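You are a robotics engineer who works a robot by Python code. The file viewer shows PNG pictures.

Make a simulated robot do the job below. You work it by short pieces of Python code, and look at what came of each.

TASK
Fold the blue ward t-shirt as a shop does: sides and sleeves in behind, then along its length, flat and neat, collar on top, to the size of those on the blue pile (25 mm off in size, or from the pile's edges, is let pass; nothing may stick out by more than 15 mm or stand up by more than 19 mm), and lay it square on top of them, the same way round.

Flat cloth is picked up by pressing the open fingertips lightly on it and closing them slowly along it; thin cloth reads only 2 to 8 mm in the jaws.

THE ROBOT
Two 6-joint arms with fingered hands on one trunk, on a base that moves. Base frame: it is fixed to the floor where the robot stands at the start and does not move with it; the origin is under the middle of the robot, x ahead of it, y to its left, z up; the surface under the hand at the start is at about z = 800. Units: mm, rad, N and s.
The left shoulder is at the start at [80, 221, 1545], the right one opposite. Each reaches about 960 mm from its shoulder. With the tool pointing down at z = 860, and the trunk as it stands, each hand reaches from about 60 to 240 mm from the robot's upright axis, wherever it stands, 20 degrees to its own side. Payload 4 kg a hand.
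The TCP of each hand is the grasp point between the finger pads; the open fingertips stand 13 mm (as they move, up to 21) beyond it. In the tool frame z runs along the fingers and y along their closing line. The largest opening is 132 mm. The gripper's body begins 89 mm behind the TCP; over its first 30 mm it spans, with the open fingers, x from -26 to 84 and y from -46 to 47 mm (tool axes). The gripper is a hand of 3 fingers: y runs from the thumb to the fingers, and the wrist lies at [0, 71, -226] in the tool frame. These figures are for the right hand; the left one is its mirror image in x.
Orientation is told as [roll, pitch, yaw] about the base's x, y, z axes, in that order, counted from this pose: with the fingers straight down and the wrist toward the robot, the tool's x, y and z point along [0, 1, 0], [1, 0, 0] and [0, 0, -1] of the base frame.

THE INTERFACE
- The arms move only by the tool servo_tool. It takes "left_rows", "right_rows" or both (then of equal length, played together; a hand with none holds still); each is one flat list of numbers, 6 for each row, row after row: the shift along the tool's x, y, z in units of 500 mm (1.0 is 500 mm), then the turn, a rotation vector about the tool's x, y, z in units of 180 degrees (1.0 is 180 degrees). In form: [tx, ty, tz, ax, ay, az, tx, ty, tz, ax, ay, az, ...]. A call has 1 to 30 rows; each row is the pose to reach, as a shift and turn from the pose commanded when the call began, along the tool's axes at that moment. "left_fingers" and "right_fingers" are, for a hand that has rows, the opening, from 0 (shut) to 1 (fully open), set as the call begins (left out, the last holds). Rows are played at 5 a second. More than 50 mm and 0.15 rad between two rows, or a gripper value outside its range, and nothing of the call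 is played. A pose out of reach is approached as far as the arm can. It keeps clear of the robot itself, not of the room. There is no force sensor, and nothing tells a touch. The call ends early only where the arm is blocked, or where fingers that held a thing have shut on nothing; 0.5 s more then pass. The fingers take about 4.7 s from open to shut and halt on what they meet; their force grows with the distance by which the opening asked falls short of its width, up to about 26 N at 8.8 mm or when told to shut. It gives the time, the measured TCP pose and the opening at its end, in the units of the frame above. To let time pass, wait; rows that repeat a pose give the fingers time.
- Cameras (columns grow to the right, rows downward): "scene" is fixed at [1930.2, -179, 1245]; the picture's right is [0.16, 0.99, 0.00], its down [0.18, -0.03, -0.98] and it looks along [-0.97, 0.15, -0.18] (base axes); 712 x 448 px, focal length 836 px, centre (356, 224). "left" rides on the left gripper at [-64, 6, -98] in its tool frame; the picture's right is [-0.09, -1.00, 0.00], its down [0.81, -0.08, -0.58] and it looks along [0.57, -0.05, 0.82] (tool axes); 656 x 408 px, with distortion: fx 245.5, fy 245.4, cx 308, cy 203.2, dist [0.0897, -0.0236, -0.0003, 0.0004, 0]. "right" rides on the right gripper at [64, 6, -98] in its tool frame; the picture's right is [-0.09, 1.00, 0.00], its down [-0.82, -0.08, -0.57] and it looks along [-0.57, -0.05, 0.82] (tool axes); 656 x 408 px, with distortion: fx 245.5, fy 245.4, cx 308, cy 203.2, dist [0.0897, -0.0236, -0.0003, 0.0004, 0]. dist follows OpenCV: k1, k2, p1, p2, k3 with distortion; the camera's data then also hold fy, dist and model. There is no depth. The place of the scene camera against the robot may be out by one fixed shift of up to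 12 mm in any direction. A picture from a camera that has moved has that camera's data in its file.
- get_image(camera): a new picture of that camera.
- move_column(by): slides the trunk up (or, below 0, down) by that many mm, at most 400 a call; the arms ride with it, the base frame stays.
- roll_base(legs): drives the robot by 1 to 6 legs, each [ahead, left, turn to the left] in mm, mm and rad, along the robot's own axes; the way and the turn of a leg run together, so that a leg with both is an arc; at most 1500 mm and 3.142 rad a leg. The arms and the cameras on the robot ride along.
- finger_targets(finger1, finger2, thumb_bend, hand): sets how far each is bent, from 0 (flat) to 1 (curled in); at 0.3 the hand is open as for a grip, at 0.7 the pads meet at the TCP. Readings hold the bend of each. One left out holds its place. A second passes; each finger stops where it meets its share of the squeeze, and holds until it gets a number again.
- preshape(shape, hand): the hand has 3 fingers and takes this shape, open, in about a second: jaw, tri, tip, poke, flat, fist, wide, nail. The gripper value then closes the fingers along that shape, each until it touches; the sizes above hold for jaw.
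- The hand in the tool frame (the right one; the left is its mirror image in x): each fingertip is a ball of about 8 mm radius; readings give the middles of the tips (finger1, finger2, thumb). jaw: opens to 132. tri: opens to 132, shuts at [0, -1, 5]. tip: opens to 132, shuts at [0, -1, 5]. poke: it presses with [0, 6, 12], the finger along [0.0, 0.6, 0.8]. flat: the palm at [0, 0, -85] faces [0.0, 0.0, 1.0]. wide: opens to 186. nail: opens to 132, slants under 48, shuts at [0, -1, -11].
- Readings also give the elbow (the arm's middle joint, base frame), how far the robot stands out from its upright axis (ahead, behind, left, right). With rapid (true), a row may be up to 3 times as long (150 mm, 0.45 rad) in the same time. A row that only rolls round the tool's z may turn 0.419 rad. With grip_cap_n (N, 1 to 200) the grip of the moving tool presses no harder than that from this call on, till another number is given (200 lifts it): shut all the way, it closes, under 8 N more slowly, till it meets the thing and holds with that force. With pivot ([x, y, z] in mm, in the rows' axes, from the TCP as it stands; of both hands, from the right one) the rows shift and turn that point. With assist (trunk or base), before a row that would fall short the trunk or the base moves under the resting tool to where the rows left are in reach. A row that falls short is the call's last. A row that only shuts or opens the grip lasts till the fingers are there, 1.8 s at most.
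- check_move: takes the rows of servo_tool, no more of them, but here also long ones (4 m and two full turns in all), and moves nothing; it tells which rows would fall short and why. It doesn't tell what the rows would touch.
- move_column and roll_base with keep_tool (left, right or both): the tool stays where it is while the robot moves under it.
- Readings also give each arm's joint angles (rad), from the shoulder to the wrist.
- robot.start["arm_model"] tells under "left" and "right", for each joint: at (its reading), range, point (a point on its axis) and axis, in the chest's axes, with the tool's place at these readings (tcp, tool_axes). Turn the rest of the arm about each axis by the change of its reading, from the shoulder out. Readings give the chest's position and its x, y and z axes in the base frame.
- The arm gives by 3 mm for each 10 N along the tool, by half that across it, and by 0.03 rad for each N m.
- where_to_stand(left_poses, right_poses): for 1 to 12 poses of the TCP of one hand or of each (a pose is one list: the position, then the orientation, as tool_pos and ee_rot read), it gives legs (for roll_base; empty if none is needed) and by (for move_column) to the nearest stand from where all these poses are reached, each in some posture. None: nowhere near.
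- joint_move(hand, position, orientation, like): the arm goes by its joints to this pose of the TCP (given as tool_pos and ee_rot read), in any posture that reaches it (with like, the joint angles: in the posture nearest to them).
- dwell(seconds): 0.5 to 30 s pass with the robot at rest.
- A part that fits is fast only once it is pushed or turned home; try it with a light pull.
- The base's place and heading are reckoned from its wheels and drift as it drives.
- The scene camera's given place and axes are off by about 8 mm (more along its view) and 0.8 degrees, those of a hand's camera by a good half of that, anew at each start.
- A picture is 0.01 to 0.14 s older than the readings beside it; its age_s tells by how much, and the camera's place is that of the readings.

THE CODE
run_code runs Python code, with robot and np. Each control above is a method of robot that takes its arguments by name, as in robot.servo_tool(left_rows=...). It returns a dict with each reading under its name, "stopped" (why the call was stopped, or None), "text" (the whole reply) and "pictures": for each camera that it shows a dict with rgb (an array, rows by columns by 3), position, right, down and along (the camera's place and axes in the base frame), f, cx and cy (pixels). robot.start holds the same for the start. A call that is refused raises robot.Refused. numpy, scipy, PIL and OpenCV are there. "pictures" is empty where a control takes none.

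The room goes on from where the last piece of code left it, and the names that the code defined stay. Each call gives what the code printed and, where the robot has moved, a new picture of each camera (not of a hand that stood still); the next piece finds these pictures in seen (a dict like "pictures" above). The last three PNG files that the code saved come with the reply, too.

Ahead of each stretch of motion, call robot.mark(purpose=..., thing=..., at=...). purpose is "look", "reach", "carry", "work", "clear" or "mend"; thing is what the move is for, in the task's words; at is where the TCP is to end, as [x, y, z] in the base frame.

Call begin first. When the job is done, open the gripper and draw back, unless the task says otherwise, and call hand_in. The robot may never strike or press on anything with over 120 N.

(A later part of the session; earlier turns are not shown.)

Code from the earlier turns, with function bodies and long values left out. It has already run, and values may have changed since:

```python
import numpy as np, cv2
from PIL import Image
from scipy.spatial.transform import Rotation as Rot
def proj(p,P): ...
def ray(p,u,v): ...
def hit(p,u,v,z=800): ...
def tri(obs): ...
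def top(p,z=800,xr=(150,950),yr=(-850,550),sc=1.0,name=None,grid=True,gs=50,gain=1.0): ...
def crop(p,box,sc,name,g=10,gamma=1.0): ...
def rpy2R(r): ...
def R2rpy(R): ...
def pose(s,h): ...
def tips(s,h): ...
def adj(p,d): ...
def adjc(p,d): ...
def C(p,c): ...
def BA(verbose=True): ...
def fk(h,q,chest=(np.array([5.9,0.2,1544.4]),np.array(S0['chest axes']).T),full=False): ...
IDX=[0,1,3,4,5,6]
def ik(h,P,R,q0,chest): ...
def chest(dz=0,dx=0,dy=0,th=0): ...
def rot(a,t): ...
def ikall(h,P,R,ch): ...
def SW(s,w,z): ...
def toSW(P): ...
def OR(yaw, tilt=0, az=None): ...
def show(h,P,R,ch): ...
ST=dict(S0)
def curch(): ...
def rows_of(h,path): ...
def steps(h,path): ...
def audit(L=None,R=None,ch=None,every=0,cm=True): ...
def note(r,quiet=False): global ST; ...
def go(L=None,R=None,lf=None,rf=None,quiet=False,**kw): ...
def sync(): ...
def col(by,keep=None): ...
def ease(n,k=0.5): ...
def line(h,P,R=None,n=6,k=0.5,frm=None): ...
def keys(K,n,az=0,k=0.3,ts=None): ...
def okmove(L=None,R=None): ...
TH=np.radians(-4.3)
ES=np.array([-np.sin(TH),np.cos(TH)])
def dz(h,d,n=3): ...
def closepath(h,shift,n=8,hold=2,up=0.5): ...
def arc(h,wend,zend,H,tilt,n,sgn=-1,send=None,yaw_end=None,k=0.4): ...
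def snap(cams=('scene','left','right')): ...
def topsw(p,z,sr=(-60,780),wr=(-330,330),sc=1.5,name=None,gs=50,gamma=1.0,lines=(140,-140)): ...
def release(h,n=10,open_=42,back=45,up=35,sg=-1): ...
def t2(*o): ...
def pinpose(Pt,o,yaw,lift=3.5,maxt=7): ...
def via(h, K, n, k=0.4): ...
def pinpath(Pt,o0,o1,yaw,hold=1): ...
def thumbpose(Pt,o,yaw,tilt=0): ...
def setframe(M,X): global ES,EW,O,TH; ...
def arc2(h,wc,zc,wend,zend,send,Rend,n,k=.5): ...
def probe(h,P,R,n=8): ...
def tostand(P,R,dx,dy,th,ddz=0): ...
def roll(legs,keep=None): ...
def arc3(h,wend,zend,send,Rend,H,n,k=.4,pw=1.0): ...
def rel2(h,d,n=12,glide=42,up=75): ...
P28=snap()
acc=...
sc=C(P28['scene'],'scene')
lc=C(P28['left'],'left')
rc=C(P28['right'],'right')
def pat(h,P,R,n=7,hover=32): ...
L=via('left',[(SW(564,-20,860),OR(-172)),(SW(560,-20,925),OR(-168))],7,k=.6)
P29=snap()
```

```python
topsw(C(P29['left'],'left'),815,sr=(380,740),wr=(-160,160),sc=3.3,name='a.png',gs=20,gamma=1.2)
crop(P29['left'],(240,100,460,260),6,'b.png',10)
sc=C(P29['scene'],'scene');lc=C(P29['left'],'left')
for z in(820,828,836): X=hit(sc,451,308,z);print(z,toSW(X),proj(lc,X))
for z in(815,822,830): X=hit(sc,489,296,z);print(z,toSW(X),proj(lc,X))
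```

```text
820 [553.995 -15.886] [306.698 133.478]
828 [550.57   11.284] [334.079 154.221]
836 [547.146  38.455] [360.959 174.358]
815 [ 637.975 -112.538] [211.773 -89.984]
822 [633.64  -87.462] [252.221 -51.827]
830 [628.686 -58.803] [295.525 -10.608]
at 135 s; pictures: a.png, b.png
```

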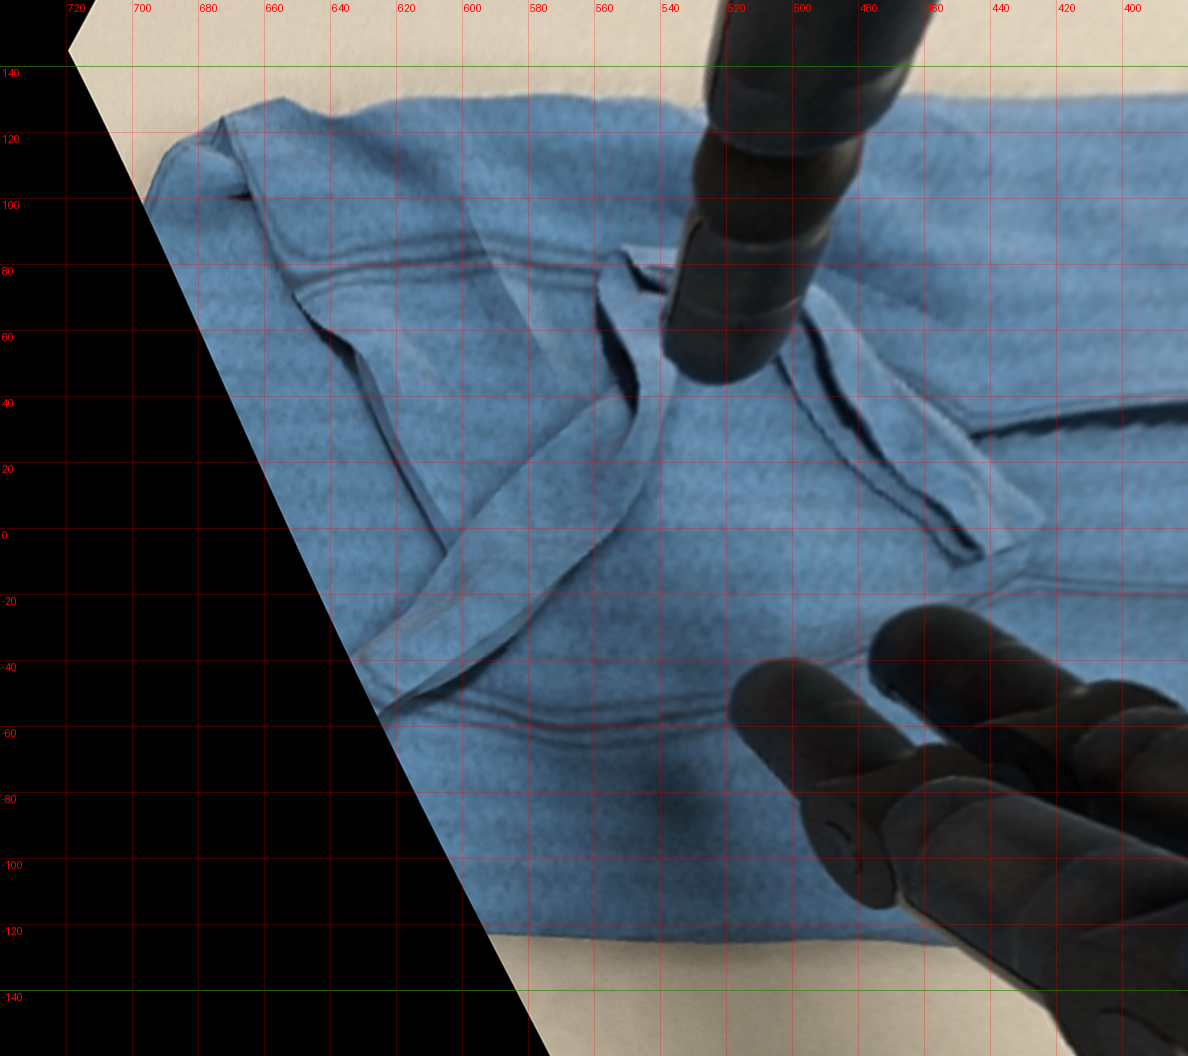

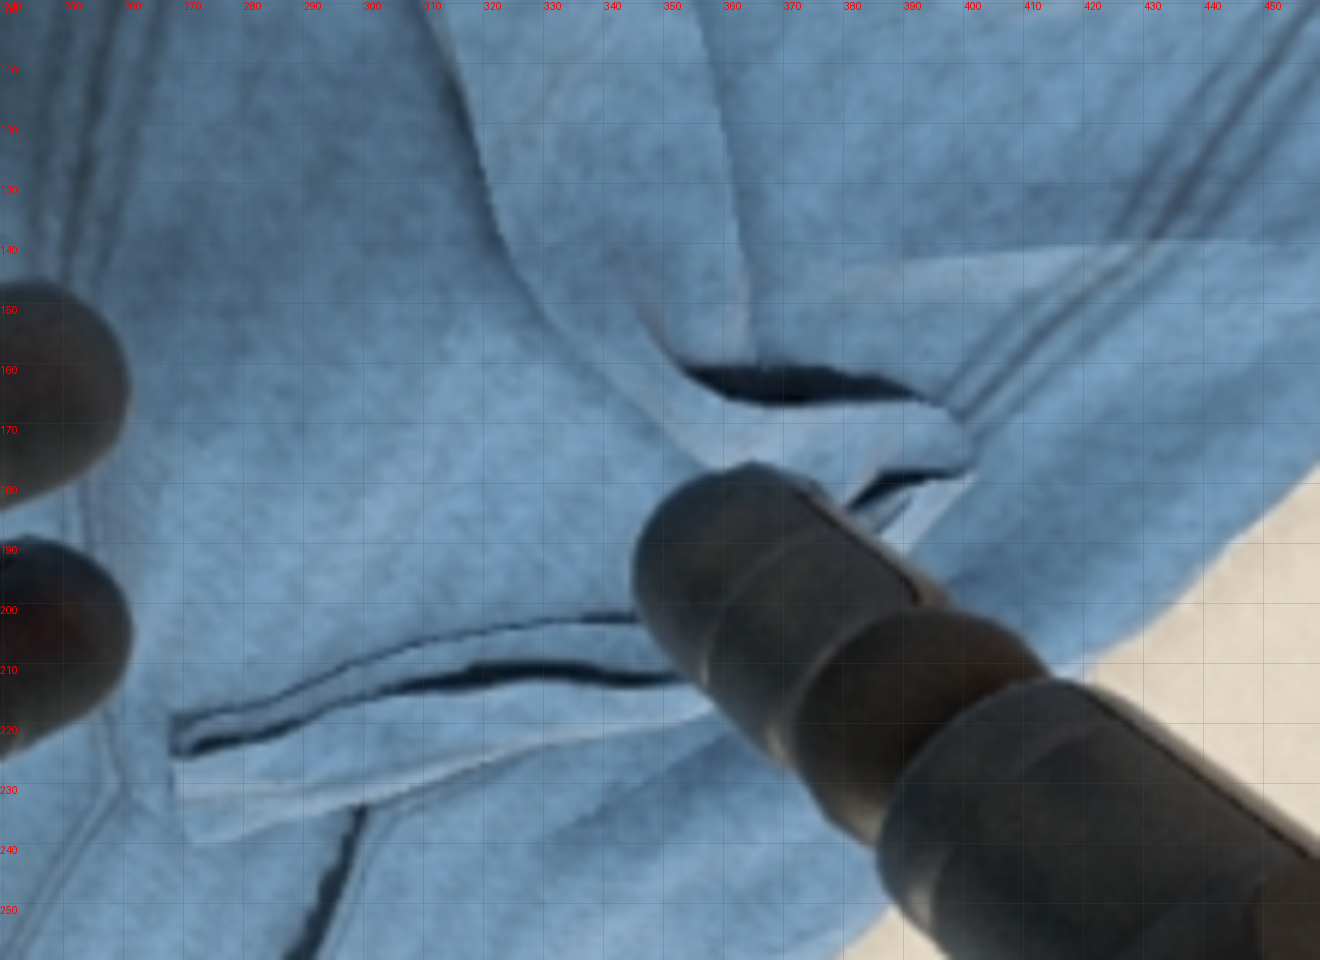

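```python
L=pat('left',SW(549,46,820.5),OR(-170),10,hover=45)
if okmove(L): r=go(L,lf=16)
L=via('left',[(SW(553,42,852),OR(-170)),(SW(618,-52,856),OR(-163)),(SW(624,-60,818.5),OR(-162))],12,k=.8)
if okmove(L): r=go(L)
L=via('left',[(SW(624,-60,860),OR(-162)),(SW(600,-70,950),OR(-155))],7,k=.6)
if okmove(L):
    robot.mark(purpose='clear',thing='near sleeve of the blue t-shirt',at=[float(v) for v in L[-1][0]])
    r=go(L,lf=110)
P30=snap();crop(P30['scene'],(365,280,560,350),7,'c.png',10,gamma=1.3)
topsw(C(P30['left'],'left'),812,sr=(300,760),wr=(-170,170),sc=2.8,name='a.png',gs=20,gamma=1.2)
```

```text
t 137.5 stopped None chest [-123.8, -13.1, 1344.6] base [-126.3, -13.4, -0.001]
  left [609.6 195.  821.2] err [-0.6 -1.   0.7] [ 0.003 -0.001 -0.004] w 16.2 tips [[14.5, 4.6], [16.6, 6.4], [-17.7, 4.7]] low [808.6 806.7 808.5]
  right [ 484.5 -303.7  907.5] err [ 0.1  0.1 -1.5] [ 0.007 -0.     0.004] w 31.1 tips [[22.4, 4.9], [22.9, 4.6], [-25.0, 3.9]] low [898.6 900.2 890.6]
t 140.4 stopped None chest [-123.6, -12.8, 1344.6] base [-126.2, -13.4, -0.001]
  left [515.8 285.6 818.4] err [-0.9 -0.5 -0.1] [0.001 0.004 0.001] w 16.0 tips [[16.0, 5.1], [16.5, 5.7], [-17.7, 4.7]] low [805.4 804.7 805.6]
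  right [ 484.8 -303.5  907.6] err [ 0.4  0.3 -1.4] [ 0.007 -0.     0.004] w 31.1 tips [[22.4, 4.9], [22.9, 4.6], [-25.0, 3.9]] low [898.7 900.3 890.7]
t 142.9 stopped None chest [-123.2, -12.9, 1344.5] base [-126.3, -13.4, -0.001]
  left [502.6 263.1 948.8] err [-0.6 -0.8 -1.2] [ 0.005  0.006 -0.004] w 110.2 tips [[62.9, 4.4], [61.7, 4.4], [-64.3, 3.6]] low [936.7 936.5 937. ]
  right [ 484.9 -303.5  907.4] err [ 0.5  0.3 -1.6] [0.007 0.002 0.004] w 31.1 tips [[22.4, 4.9], [22.9, 4.6], [-25.0, 3.9]] low [898.6 900.2 890.5]
at 143 s; pictures: scene, left, c.png, a.png
```

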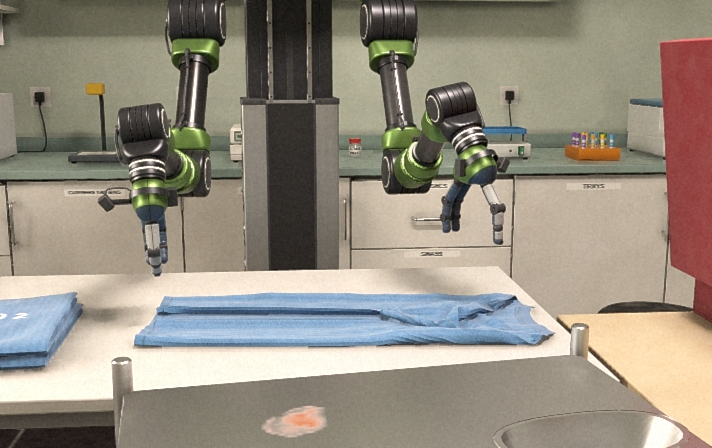

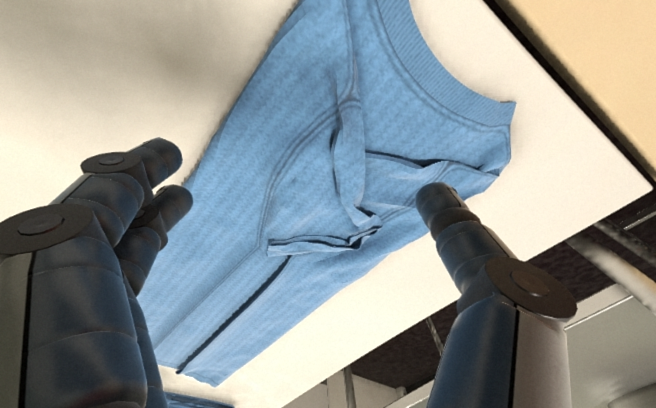

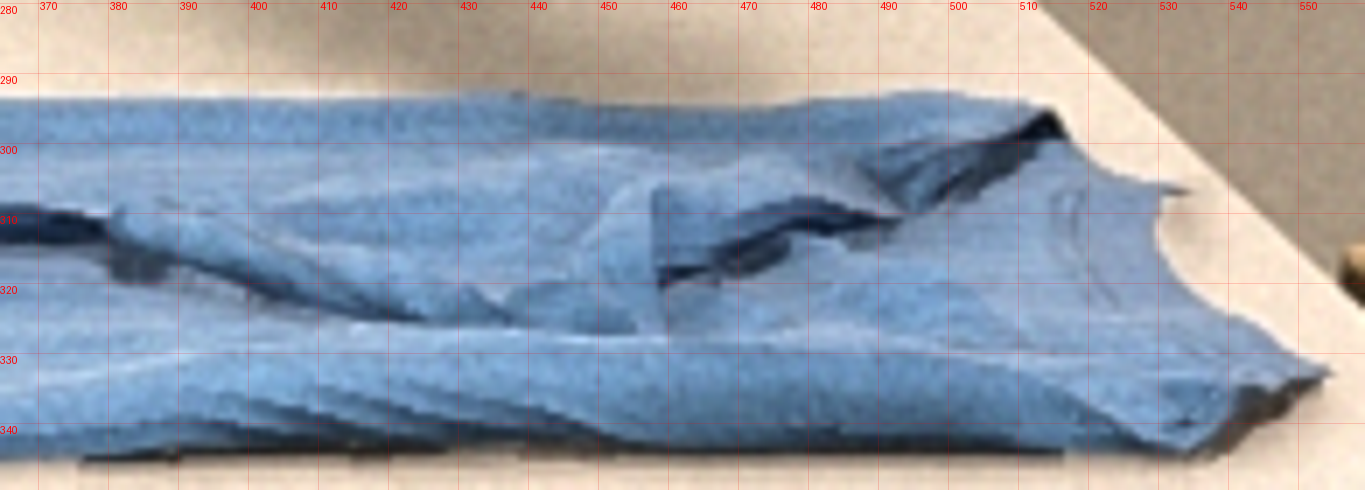

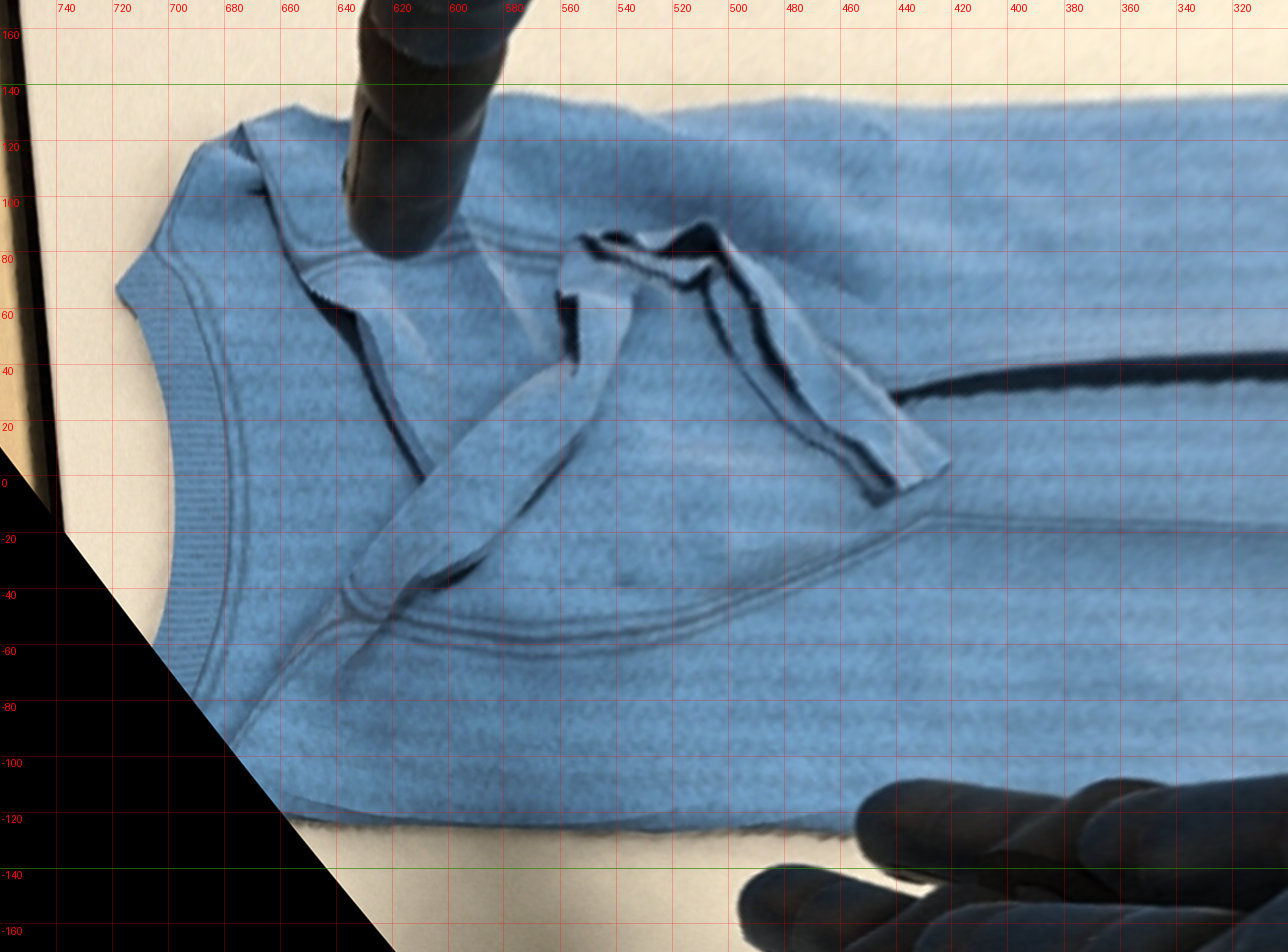

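```python
def chestB(B,zc): return (np.array([B[0]+4*np.cos(B[2]),B[1]+4*np.sin(B[2]),zc]),Rot.from_euler('z',B[2]).as_matrix())
def segd(a,b,c,d):
    t=np.linspace(0,1,15);A=a+np.outer(t,b-a);Bq=c+np.outer(t,d-c);return np.linalg.norm(A[:,None]-Bq[None],axis=2).min()
def caps(h,P,R,ch):
    o=ikall(h,np.array(P,float),R,ch)
    if not o: return None
    q,m=o[0];pts=fk(h,q,ch,True)[2];P=np.array(P);sx=1 if h=='right' else -1
    Cc=[(pts[1],pts[3],55),(pts[3],pts[4],52),(pts[4],pts[5],45),(pts[5],pts[5],68),(pts[6],P-R[:,2]*100,45),(P-R[:,2]*100,P,30),(P+R@[sx*70,6,-105],P+R@[sx*70,6,-105],25)]
    el=ch[1].T@(pts[3]-ch[0])
    return q,m,Cc,el,pts[3][2]
def legclear(B):
    out=[]
    for lg in[(150,-692),(222,369)]:
        v=Rot.from_euler('z',-B[2]).as_matrix()[:2,:2]@(np.array(lg)-B[:2]);e=np.maximum(np.abs(v)-150,0);out.append(np.linalg.norm(e)-130-30)
    return np.round(out)
def ev(name,pl,pr,B,zc):
    ch=chestB(B,zc);a=caps('left',*pl,ch);b=caps('right',*pr,ch)
    if a is None or b is None: print(name,'OUT',a is None,b is None);return
    g=min(segd(u[0],u[1],v[0],v[1])-u[2]-v[2] for u in a[2] for v in b[2])
    print(f'{name:10s} mL {a[1]:.2f} mR {b[1]:.2f} gap {g:.0f} qL',a[0][IDX].round(2),'qR',b[0][IDX].round(2),'elL',a[3][:2].round(),'elR',b[3][:2].round(),'z',round(a[4]),round(b[4]))
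AZS=np.degrees(TH)-90   # azimuth of -s
for hd in(20,28):
    BA_=np.array([-30,-385,np.radians(hd)]);BB_=BA_+[*(385*ES),0];print('heading',hd,legclear(BA_),legclear(BB_))
    for yl,yr in[(-99,-99),(-118,-92)]:
        print(' yaws',yl,yr)
        for zc in(1440,1500): ev(f'pick{zc}',(SW(40,-88,818),OR(yl)),(SW(40,107,818),OR(yr)),BA_,zc)
        for zc in(1440,1540): ev(f'up{zc}',(SW(150,-92,1010),OR(yl,15,AZS)),(SW(150,103,1010),OR(yr,15,AZS)),BA_,zc)
        for zc in(1340,1440): ev(f'mid{zc}',(SW(535,-92,1010),OR(yl,15,AZS)),(SW(535,103,1010),OR(yr,15,AZS)),BB_,zc)
        for zc in(1280,1340): ev(f'end{zc}',(SW(660,-96,840),OR(yl,15,AZS)),(SW(660,99,840),OR(yr,15,AZS)),BB_,zc)
```

```text
heading 20 [ 40. 425.] [378.  49.]
 yaws -99 -99
pick1440   mL 0.25 mR 0.79 gap -15 qL [-0.81  0.23  1.33 -0.67 -1.76 -1.33] qR [-0.02  0.31  1.22  0.63 -1.21  1.97] elL [160. 132.] elR [ 227. -218.] z 1085 1096
pick1500   mL 0.40 mR 0.93 gap -7 qL [-0.81  0.27  1.1  -0.66 -1.61 -1.21] qR [-0.02  0.36  0.97  0.69 -1.05  1.83] elL [170. 122.] elR [ 244. -217.] z 1150 1164
up1440     mL -0.07 mR 0.41 gap 32 qL [-0.43  0.27  1.89 -0.5  -2.07 -1.91] qR [-0.28  0.66  1.26  0.3  -1.6   2.41] elL [198. 164.] elR [ 324. -150.] z 1089 1167
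up1540     mL 0.18 mR 0.66 gap 25 qL [-0.43  0.18  1.71 -0.45 -1.83 -1.77] qR [-0.28  0.62  1.03  0.31 -1.35  2.33] elL [169. 177.] elR [ 315. -153.] z 1178 1258
mid1340    mL -0.29 mR 0.19 gap 43 qL [-0.43  0.42  2.   -0.6  -2.3  -2.08] qR [-0.28  0.76  1.38  0.31 -1.81  2.48] elL [246. 141.] elR [ 349. -143.] z 1015 1095
mid1440    mL -0.07 mR 0.41 gap 32 qL [-0.43  0.27  1.89 -0.5  -2.07 -1.91] qR [-0.28  0.66  1.26  0.3  -1.6   2.41] elL [198. 164.] elR [ 324. -150.] z 1089 1167
end1280    mL 0.08 mR 0.46 gap 42 qL [-0.16  0.31  1.8  -0.44 -1.92 -2.11] qR [-0.41  1.05  0.49  0.28 -1.2   2.43] elL [222. 197.] elR [390. -84.] z 935 1127
end1340 OUT False True
 yaws -118 -92
pick1440   mL 0.44 mR 0.72 gap 2 qL [-0.82  0.17  1.42 -0.7  -1.57 -1.6 ] qR [-0.01  0.34  1.19  0.67 -1.28  1.85] elL [143. 148.] elR [ 235. -219.] z 1077 1100
pick1500   mL 0.58 mR 0.88 gap 13 qL [-0.82  0.2   1.2  -0.7  -1.43 -1.48] qR [-0.01  0.39  0.92  0.72 -1.12  1.71] elL [152. 140.] elR [ 253. -219.] z 1141 1169
up1440     mL 0.11 mR 0.36 gap 55 qL [-0.42  0.21  1.97 -0.4  -1.89 -2.14] qR [-0.27  0.68  1.23  0.36 -1.64  2.31] elL [181. 173.] elR [ 330. -151.] z 1082 1172
up1540     mL 0.37 mR 0.61 gap 48 qL [-0.42  0.12  1.78 -0.38 -1.63 -2.03] qR [-0.27  0.64  0.99  0.37 -1.39  2.21] elL [150. 187.] elR [ 322. -154.] z 1173 1264
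mid1340    mL -0.14 mR 0.15 gap 68 qL [-0.42  0.38  2.08 -0.45 -2.15 -2.27] qR [-0.27  0.77  1.35  0.38 -1.85  2.39] elL [233. 150.] elR [ 354. -145.] z 1006 1100
mid1440    mL 0.11 mR 0.36 gap 55 qL [-0.42  0.21  1.97 -0.4  -1.89 -2.14] qR [-0.27  0.68  1.23  0.36 -1.64  2.31] elL [181. 173.] elR [ 330. -151.] z 1082 1172
end1280    mL 0.24 mR 0.31 gap 68 qL [-0.14  0.26  1.87 -0.3  -1.76 -2.35] qR [-0.4   1.12  0.34  0.35 -1.19  2.28] elL [206. 203.] elR [401. -83.] z 928 1153
end1340 OUT False True
heading 28 [ 46. 423.] [358.  56.]
 yaws -99 -99
pick1440   mL 0.29 mR 0.75 gap -19 qL [-0.92  0.32  1.21 -0.67 -1.71 -1.34] qR [ 0.15  0.22  1.35  0.63 -1.26  1.97] elL [169.  99.] elR [ 194. -238.] z 1097 1083
pick1500   mL 0.46 mR 0.90 gap -14 qL [-0.92  0.37  0.95 -0.67 -1.55 -1.21] qR [ 0.15  0.26  1.12  0.68 -1.11  1.84] elL [180.  85.] elR [ 207. -240.] z 1165 1148
up1440     mL -0.03 mR 0.34 gap 34 qL [-0.56  0.34  1.78 -0.49 -2.03 -1.89] qR [-0.13  0.56  1.42  0.31 -1.67  2.42] elL [212. 134.] elR [ 306. -191.] z 1101 1145
up1540     mL 0.21 mR 0.59 gap 25 qL [-0.56  0.26  1.59 -0.44 -1.79 -1.77] qR [-0.13  0.51  1.21  0.31 -1.42  2.35] elL [188. 149.] elR [ 290. -193.] z 1189 1233
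mid1340    mL -0.25 mR 0.12 gap 47 qL [-0.56  0.49  1.89 -0.57 -2.25 -2.05] qR [-0.13  0.68  1.54  0.32 -1.89  2.5 ] elL [252. 109.] elR [ 338. -187.] z 1028 1073
mid1440    mL -0.03 mR 0.34 gap 34 qL [-0.56  0.34  1.78 -0.49 -2.03 -1.89] qR [-0.13  0.56  1.42  0.31 -1.67  2.42] elL [212. 134.] elR [ 306. -191.] z 1101 1145
end1280    mL 0.12 mR 0.52 gap 43 qL [-0.31  0.39  1.68 -0.43 -1.89 -2.08] qR [-0.27  0.85  0.87  0.27 -1.38  2.48] elL [243. 167.] elR [ 371. -139.] z 948 1064
end1340    mL 0.26 mR 0.57 gap 42 qL [-0.31  0.34  1.57 -0.42 -1.74 -2.01] qR [-0.27  0.87  0.67  0.28 -1.2   2.43] elL [227. 172.] elR [ 374. -138.] z 1000 1128
 yaws -118 -92
pick1440   mL 0.48 mR 0.68 gap -5 qL [-0.92  0.25  1.31 -0.69 -1.53 -1.61] qR [ 0.15  0.24  1.32  0.66 -1.33  1.86] elL [153. 118.] elR [ 202. -241.] z 1087 1086
pick1500   mL 0.63 mR 0.83 gap 3 qL [-0.92  0.29  1.07 -0.71 -1.38 -1.48] qR [ 0.15  0.29  1.08  0.7  -1.18  1.73] elL [162. 107.] elR [ 216. -243.] z 1152 1152
up1440     mL 0.15 mR 0.29 gap 58 qL [-0.55  0.29  1.86 -0.39 -1.86 -2.13] qR [-0.12  0.58  1.39  0.37 -1.71  2.32] elL [197. 146.] elR [ 311. -193.] z 1092 1149
up1540     mL 0.40 mR 0.54 gap 48 qL [-0.55  0.2   1.67 -0.37 -1.61 -2.03] qR [-0.12  0.53  1.18  0.37 -1.47  2.23] elL [171. 162.] elR [ 297. -195.] z 1181 1237
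mid1340    mL -0.09 mR 0.08 gap 72 qL [-0.55  0.44  1.97 -0.44 -2.1  -2.25] qR [-0.12  0.69  1.51  0.39 -1.92  2.41] elL [240. 119.] elR [ 342. -189.] z 1018 1077
mid1440    mL 0.15 mR 0.29 gap 58 qL [-0.55  0.29  1.86 -0.39 -1.86 -2.13] qR [-0.12  0.58  1.39  0.37 -1.71  2.32] elL [197. 146.] elR [ 311. -193.] z 1092 1149
end1280    mL 0.27 mR 0.60 gap 68 qL [-0.29  0.33  1.76 -0.3  -1.73 -2.33] qR [-0.26  0.88  0.82  0.33 -1.41  2.36] elL [228. 176.] elR [ 377. -140.] z 939 1072
end1340    mL 0.43 mR 0.56 gap 68 qL [-0.29  0.28  1.65 -0.29 -1.58 -2.29] qR [-0.26  0.91  0.59  0.35 -1.22  2.29] elL [210. 181.] elR [ 382. -139.] z 991 1140
at 143 s; pictures: none, as the robot has not moved
```

```python
def xf(P,R,B,zc):
    b=np.array(ST['robot x, y, heading']);Rz=Rot.from_euler('z',b[2]-B[2]).as_matrix()
    return Rz@(np.array(P,float)-[B[0],B[1],zc])+[b[0],b[1],ST['chest position'][2]],Rz@R
def probe2(pl,pr,B,zc,n=10):
    a=xf(*pl,B,zc);b=xf(*pr,B,zc)
    # the table is not seen by the check, so a straight way will do
    t=robot.check_move(left_rows=rows_of('left',line('left',*a,n,k=0)),right_rows=rows_of('right',line('right',*b,n,k=0)))['text']
    return ' | '.join(l[:260] for l in t.split('\n') if 'fingertips' not in l)
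for B in([-30,-385,25],[-40,-400,25],[20,-385,25]):
    B=np.array([B[0],B[1],np.radians(B[2])]);print(B,legclear(B))
    for yl,yr,wl,wr in[(-118,-92,-92,112),(-124,-90,-98,118),(-105,-95,-92,112)]:
        pl=(SW(40,wl,818),OR(yl));pr=(SW(45,wr,818),OR(yr))
        ev('pick',pl,pr,B,1500);print('      ',probe2(pl,pr,B,1500))
```

```text
[ -30.    -385.       0.436] [ 44. 423.]
pick       mL 0.60 mR 0.86 gap 7 qL [-0.88  0.24  1.14 -0.71 -1.4  -1.48] qR [ 0.09  0.35  0.99  0.71 -1.15  1.72] elL [156. 122.] elR [ 238. -235.] z 1146 1161
       every row is in reach
pick       mL 0.66 mR 0.84 gap 16 qL [-0.89  0.2   1.2  -0.71 -1.35 -1.57] qR [ 0.09  0.37  0.95  0.72 -1.17  1.67] elL [146. 133.] elR [ 247. -237.] z 1141 1166
       every row is in reach
pick       mL 0.48 mR 0.89 gap -2 qL [-0.88  0.29  1.07 -0.68 -1.53 -1.3 ] qR [ 0.08  0.33  1.01  0.7  -1.12  1.77] elL [168. 109.] elR [ 234. -234.] z 1153 1159
       every row is in reach
[ -40.    -400.       0.436] [ 35. 440.]
pick       mL 0.63 mR 0.87 gap 14 qL [-0.85  0.25  1.13 -0.71 -1.38 -1.51] qR [ 0.06  0.4   0.91  0.72 -1.11  1.71] elL [162. 123.] elR [ 256. -233.] z 1147 1171
       every row is in reach
pick       mL 0.69 mR 0.83 gap 24 qL [-0.85  0.21  1.18 -0.71 -1.32 -1.6 ] qR [ 0.07  0.43  0.86  0.73 -1.13  1.67] elL [152. 134.] elR [ 266. -235.] z 1142 1176
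       every row is in reach
pick       mL 0.51 mR 0.89 gap 3 qL [-0.84  0.3   1.05 -0.69 -1.5  -1.32] qR [ 0.06  0.39  0.93  0.71 -1.08  1.77] elL [174. 110.] elR [ 252. -232.] z 1155 1168
       every row is in reach
[  20.    -385.       0.436] [ 23. 410.]
pick       mL 0.54 mR 0.83 gap 10 qL [-0.94  0.11  1.32 -0.7  -1.47 -1.47] qR [ 0.05  0.19  1.21  0.69 -1.17  1.79] elL [122. 157.] elR [ 185. -226.] z 1132 1140
       every row is in reach
pick       mL 0.60 mR 0.81 gap 19 qL [-0.94  0.07  1.36 -0.7  -1.41 -1.55] qR [ 0.06  0.22  1.18  0.7  -1.19  1.75] elL [114. 168.] elR [ 193. -228.] z 1129 1143
       every row is in reach
pick       mL 0.41 mR 0.87 gap 1 qL [-0.93  0.16  1.26 -0.67 -1.6  -1.29] qR [ 0.04  0.18  1.22  0.68 -1.14  1.84] elL [132. 144.] elR [ 181. -226.] z 1136 1139
       every row is in reach
at 143 s; pictures: scene
```

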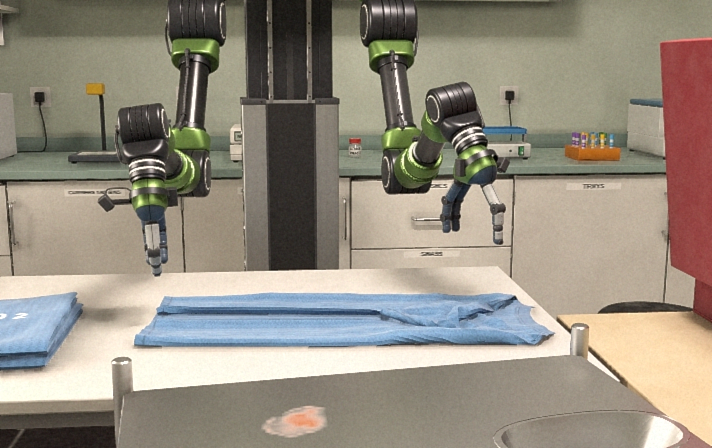

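```python
for B in([-30,-350,25],[-30,-320,25],[-30,-280,25],[-30,-200,25]):
    B=np.array([B[0],B[1],np.radians(B[2])])
    pl=(SW(40,-92,818),OR(-112));pr=(SW(45,112,818),OR(-95))
    ev('pick',pl,pr,B,1480);print('      ',probe2(pl,pr,B,1480))
```

```text
pick       mL 0.47 mR 0.78 gap -18 qL [-0.95  0.3   1.12 -0.69 -1.54 -1.38] qR [ 0.15  0.28  1.15  0.69 -1.23  1.77] elL [161. 101.] elR [ 213. -242.] z 1134 1131
       every row is in reach
pick       mL 0.45 mR 0.73 gap -32 qL [-1.    0.35  1.04 -0.68 -1.55 -1.32] qR [ 0.21  0.25  1.19  0.69 -1.27  1.73] elL [164.  82.] elR [ 203. -249.] z 1142 1127
       every row is in reach
pick       mL 0.45 mR 0.67 gap -50 qL [-1.07  0.43  0.92 -0.67 -1.56 -1.24] qR [ 0.3   0.23  1.22  0.7  -1.34  1.67] elL [168.  52.] elR [ 193. -257.] z 1157 1125
       left hand would fall short: row 10 (row 10: the arm would meet the other arm; short by 26.0 mm and 0.017 rad; another posture of the arm reaches the last pose; with assist the robot looks for a place from which the rows are in reach)
pick       mL 0.40 mR 0.56 gap -83 qL [-1.18  0.71  0.43 -0.65 -1.46 -1.03] qR [ 0.47  0.22  1.23  0.7  -1.45  1.53] elL [179. -32.] elR [ 181. -275.] z 1221 1123
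       left hand would fall short: row 9, 10 (row 9: the arm would meet the other arm; short by 14.0 mm and 0.0 rad; no clear posture reaches the last pose from here; it does with the base 0.0 mm ahead and -100.0 to the left; it does with the tool turned by [-0.384,
at 143 s; pictures: scene
```

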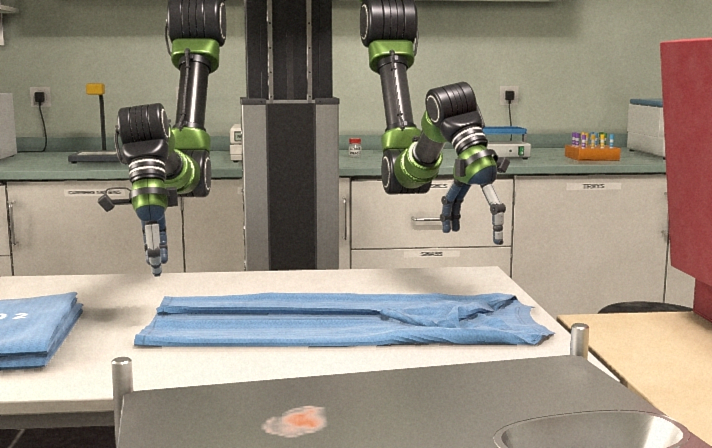

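```python
def leg_to(B):
    b=np.array(ST['robot x, y, heading']);th=B[2]-b[2]
    d=Rot.from_euler('z',-b[2]).as_matrix()[:2,:2]@(np.array(B[:2])-b[:2])
    V=np.eye(2) if abs(th)<1e-4 else np.array([[np.sin(th),-(1-np.cos(th))],[1-np.cos(th),np.sin(th)]])/th
    return [*map(float,np.linalg.solve(V,d)),float(th)]
BA_=np.array([-40,-362,np.radians(25)]);print(legclear(BA_),leg_to(BA_))
ev('pick',(SW(40,-92,818),OR(-114)),(SW(45,112,818),OR(-95)),BA_,1484)
robot.mark(purpose='reach',thing='hem of the blue t-shirt',at=[float(v) for v in SW(45,112,818)])
r=col(135)
r=roll([leg_to(BA_)])
L=via('left',[(SW(150,-100,1000),OR(-120)),(SW(36,-92,900),OR(-114))],16,k=.7)
R=via('right',[(SW(20,140,990),OR(-118)),(SW(41,112,900),OR(-95))],16,k=.7)
audit(L,R,cm=False)
```

```text
[ 69. 404.] [9.054990892462722, -361.8881333143307, 0.4373323129985824]
pick       mL 0.52 mR 0.82 gap -11 qL [-0.92  0.31  1.1  -0.7  -1.49 -1.42] qR [ 0.13  0.32  1.07  0.69 -1.19  1.76] elL [166. 102.] elR [ 229. -242.] z 1139 1142
t 145.0 stopped None chest [-123.5, -12.7, 1479.7] base [-126.3, -13.4, -0.001]
  left [ 502.2  263.5 1082.7] err [0. 0. 0.] [0. 0. 0.] w 110.2 tips [[62.9, 4.4], [61.7, 4.4], [-64.3, 3.6]] low [1070.7 1070.5 1070.8]
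  right [ 484.4 -303.2 1041.3] err [0. 0. 0.] [0. 0. 0.] w 31.1 tips [[22.4, 4.9], [22.9, 4.6], [-25.0, 3.9]] low [1032.5 1034.1 1024.4]
t 147.6 stopped None chest [-38.5, -354.4, 1479.3] base [-41.8, -360.1, 0.441]
  left [ 411.6  159.5 1083.3] err [0. 0. 0.] [0. 0. 0.] w 110.2 tips [[62.9, 4.4], [61.7, 4.4], [-64.3, 3.6]] low [1071.3 1071.1 1071.4]
  right [ 635.5 -360.9 1042.9] err [0. 0. 0.] [0. 0. 0.] w 31.1 tips [[22.4, 4.9], [22.9, 4.6], [-25.0, 3.9]] low [1034.1 1035.6 1026. ]
left 16 step 40.8 0.025 min margin 0.19 at 0 max dq 0.10
right 16 step 17.7 0.086 min margin 0.05 at 0 max dq 0.09
at 148 s; pictures: scene, right, left
```

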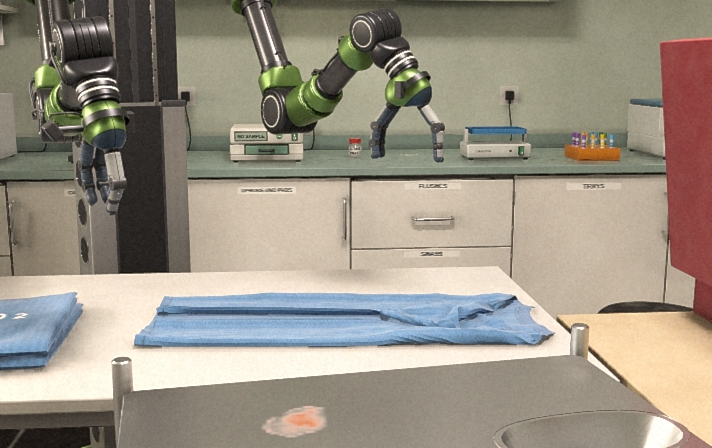

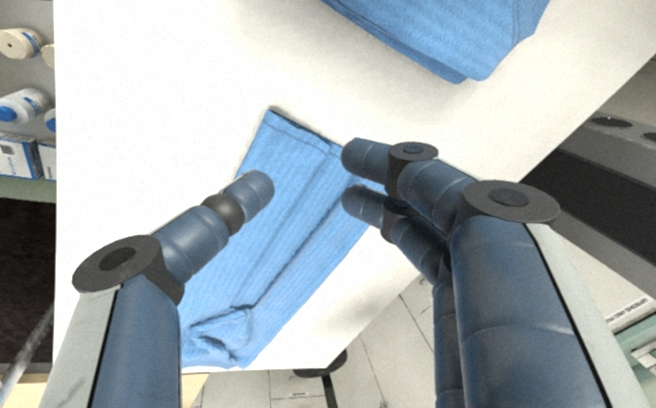

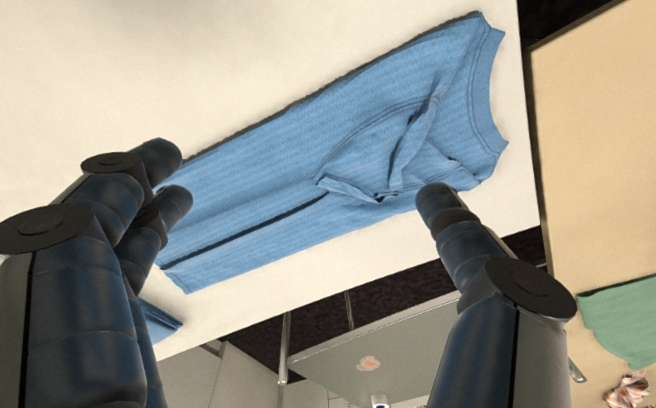

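```python
P31=snap()
topsw(C(P31['left'],'left'),808,sr=(-20,780),wr=(-200,200),sc=1.7,name='a.png',gs=20)
if okmove(L,R): r=go(L,R,lf=60,rf=60)
P32=snap()
topsw(C(P32['left'],'left'),806,sr=(-100,200),wr=(-200,200),sc=2.5,name='b.png',gs=20)
topsw(C(P32['right'],'right'),806,sr=(-100,200),wr=(-200,200),sc=2.5,name='c.png',gs=20)
```

```text
t 152.0 stopped None chest [-37.7, -359.0, 1479.3] base [-41.6, -360.6, 0.441]
  left [ 397.9 -291.6  899.1] err [ 1.5 -1.3 -0.9] [-0.001  0.003 -0.005] w 60.1 tips [[38.2, 4.8], [38.6, 5.0], [-38.4, 3.6]] low [886.4 886.2 887.4]
  right [ 599.5 -318.2  899.5] err [ 0.7 -2.  -0.5] [ 0.003 -0.     0.002] w 59.7 tips [[38.3, 5.6], [38.1, 4.6], [-39.0, 4.5]] low [885.8 886.8 887.1]
at 152 s; pictures: scene, right, left, a.png, b.png, c.png
```

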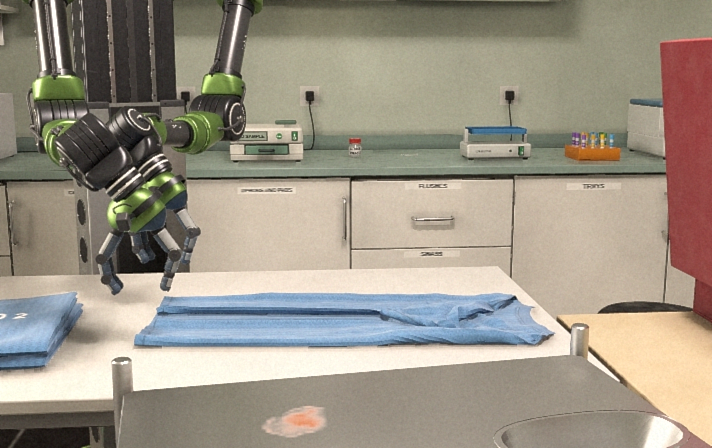

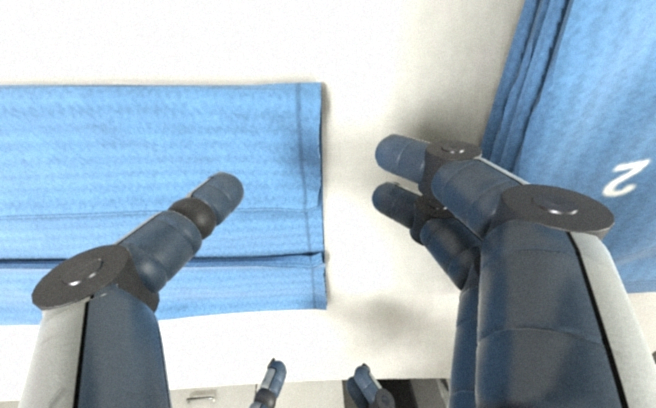

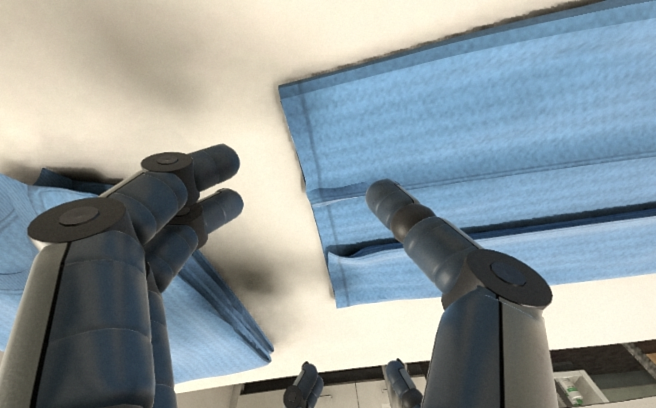

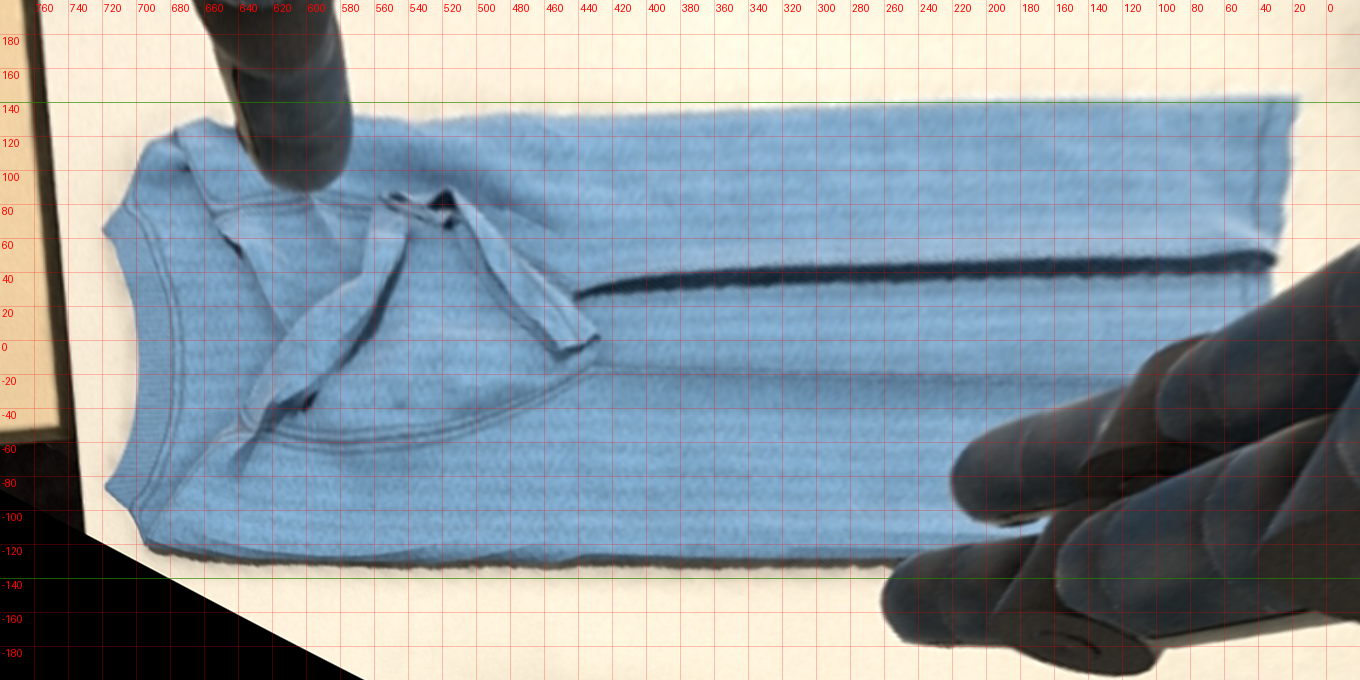

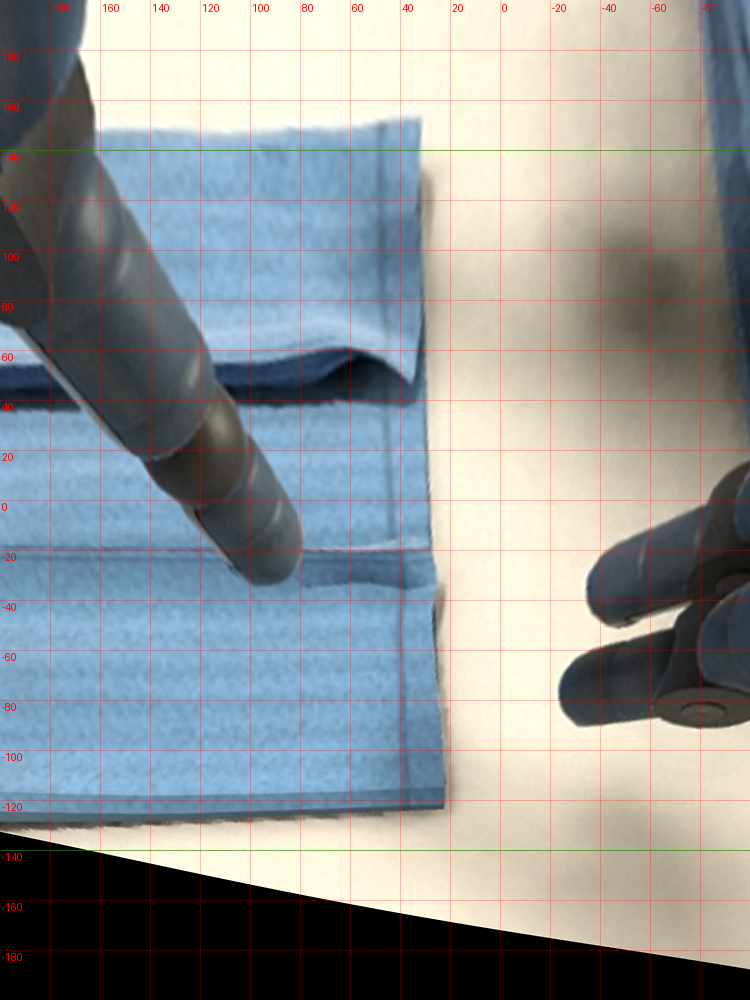

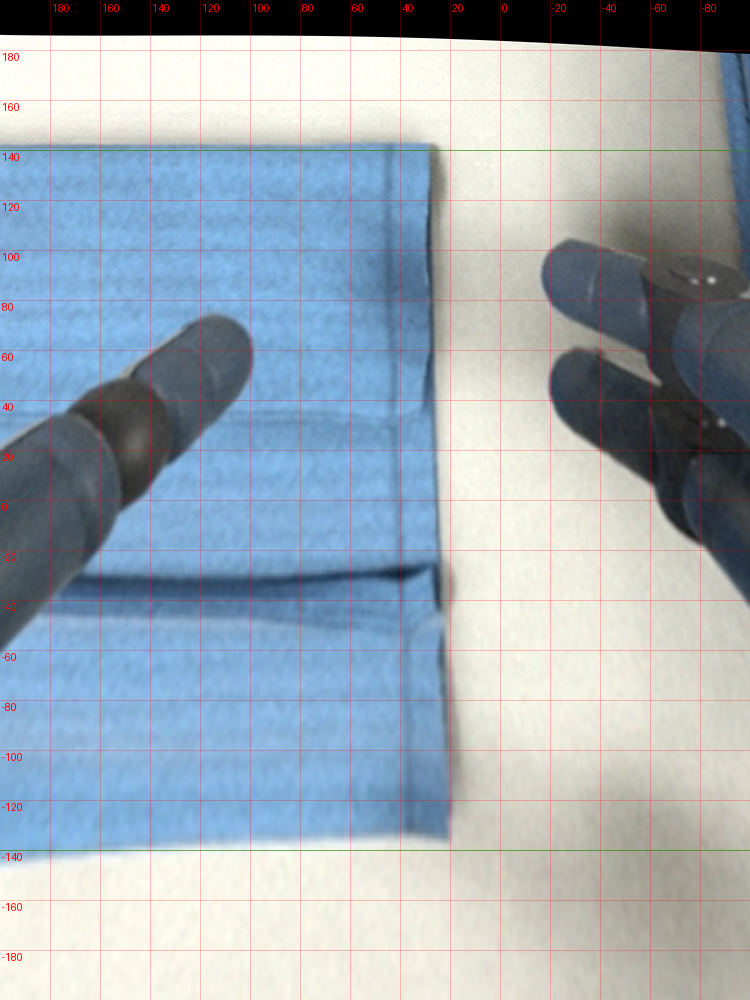

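```python
import inspect
P33=snap()
print(ST['text'])
Image.fromarray(P33['scene']['rgb']).resize((1424,896),Image.BICUBIC).save('a.png')
Image.fromarray(np.vstack([P33['left']['rgb'],P33['right']['rgb']])).resize((1312,1632),Image.BICUBIC).save('b.png')
A=topsw(C(P33['left'],'left'),804,(-60,420),(-250,250),1.6);B_=topsw(C(P33['right'],'right'),804,(-60,420),(-250,250),1.6)
Image.fromarray(np.hstack([np.array(A),np.array(B_)])).save('c.png')
```

```text
time: 152.0
left_tool_pos: [397.9, -291.6, 899.1]
left_ee_rot: [-0.002, -0.002, -1.995]
left_gripper_width: 60.1
left_shape: jaw
left_bend: [0.52, 0.52, 0.52]
left_fingertips: [[-12.0, 38.2, 4.8], [12.3, 38.6, 5.0], [-0.2, -38.4, 3.6]]
left_joint angles: [-0.932, 0.29, 0.0, 1.377, -0.702, -1.688, -1.58]
left_elbow: [64.0, -193.0, 1131.0]
right_tool_pos: [599.5, -318.2, 899.5]
right_ee_rot: [0.0, 0.003, -1.656]
right_gripper_width: 59.7
right_shape: jaw
right_bend: [0.52, 0.52, 0.52]
right_fingertips: [[12.0, 38.3, 5.6], [-11.4, 38.1, 4.6], [0.5, -39.0, 4.5]]
right_joint angles: [0.155, 0.283, 0.0, 1.389, 0.654, -1.414, 1.92]
right_elbow: [260.0, -486.0, 1130.0]
left joints allow a turn about the tool's z of: [1.396, -0.349]
right joints allow a turn about the tool's z of: [0.524, -1.047]
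trunk travel left (down, up): [-732.0, 108.0]
robot x, y, heading: [-41.6, -360.6, 0.441]
stands out: [680.0, 290.0, 320.0, 360.0]
chest position: [-37.7, -359.0, 1479.3]
chest axes: [[0.9052, 0.4251, -0.0023], [-0.4251, 0.9052, 0.001], [0.0025, 0.0, 1.0]]
at 152 s; pictures: a.png, b.png, c.png
```

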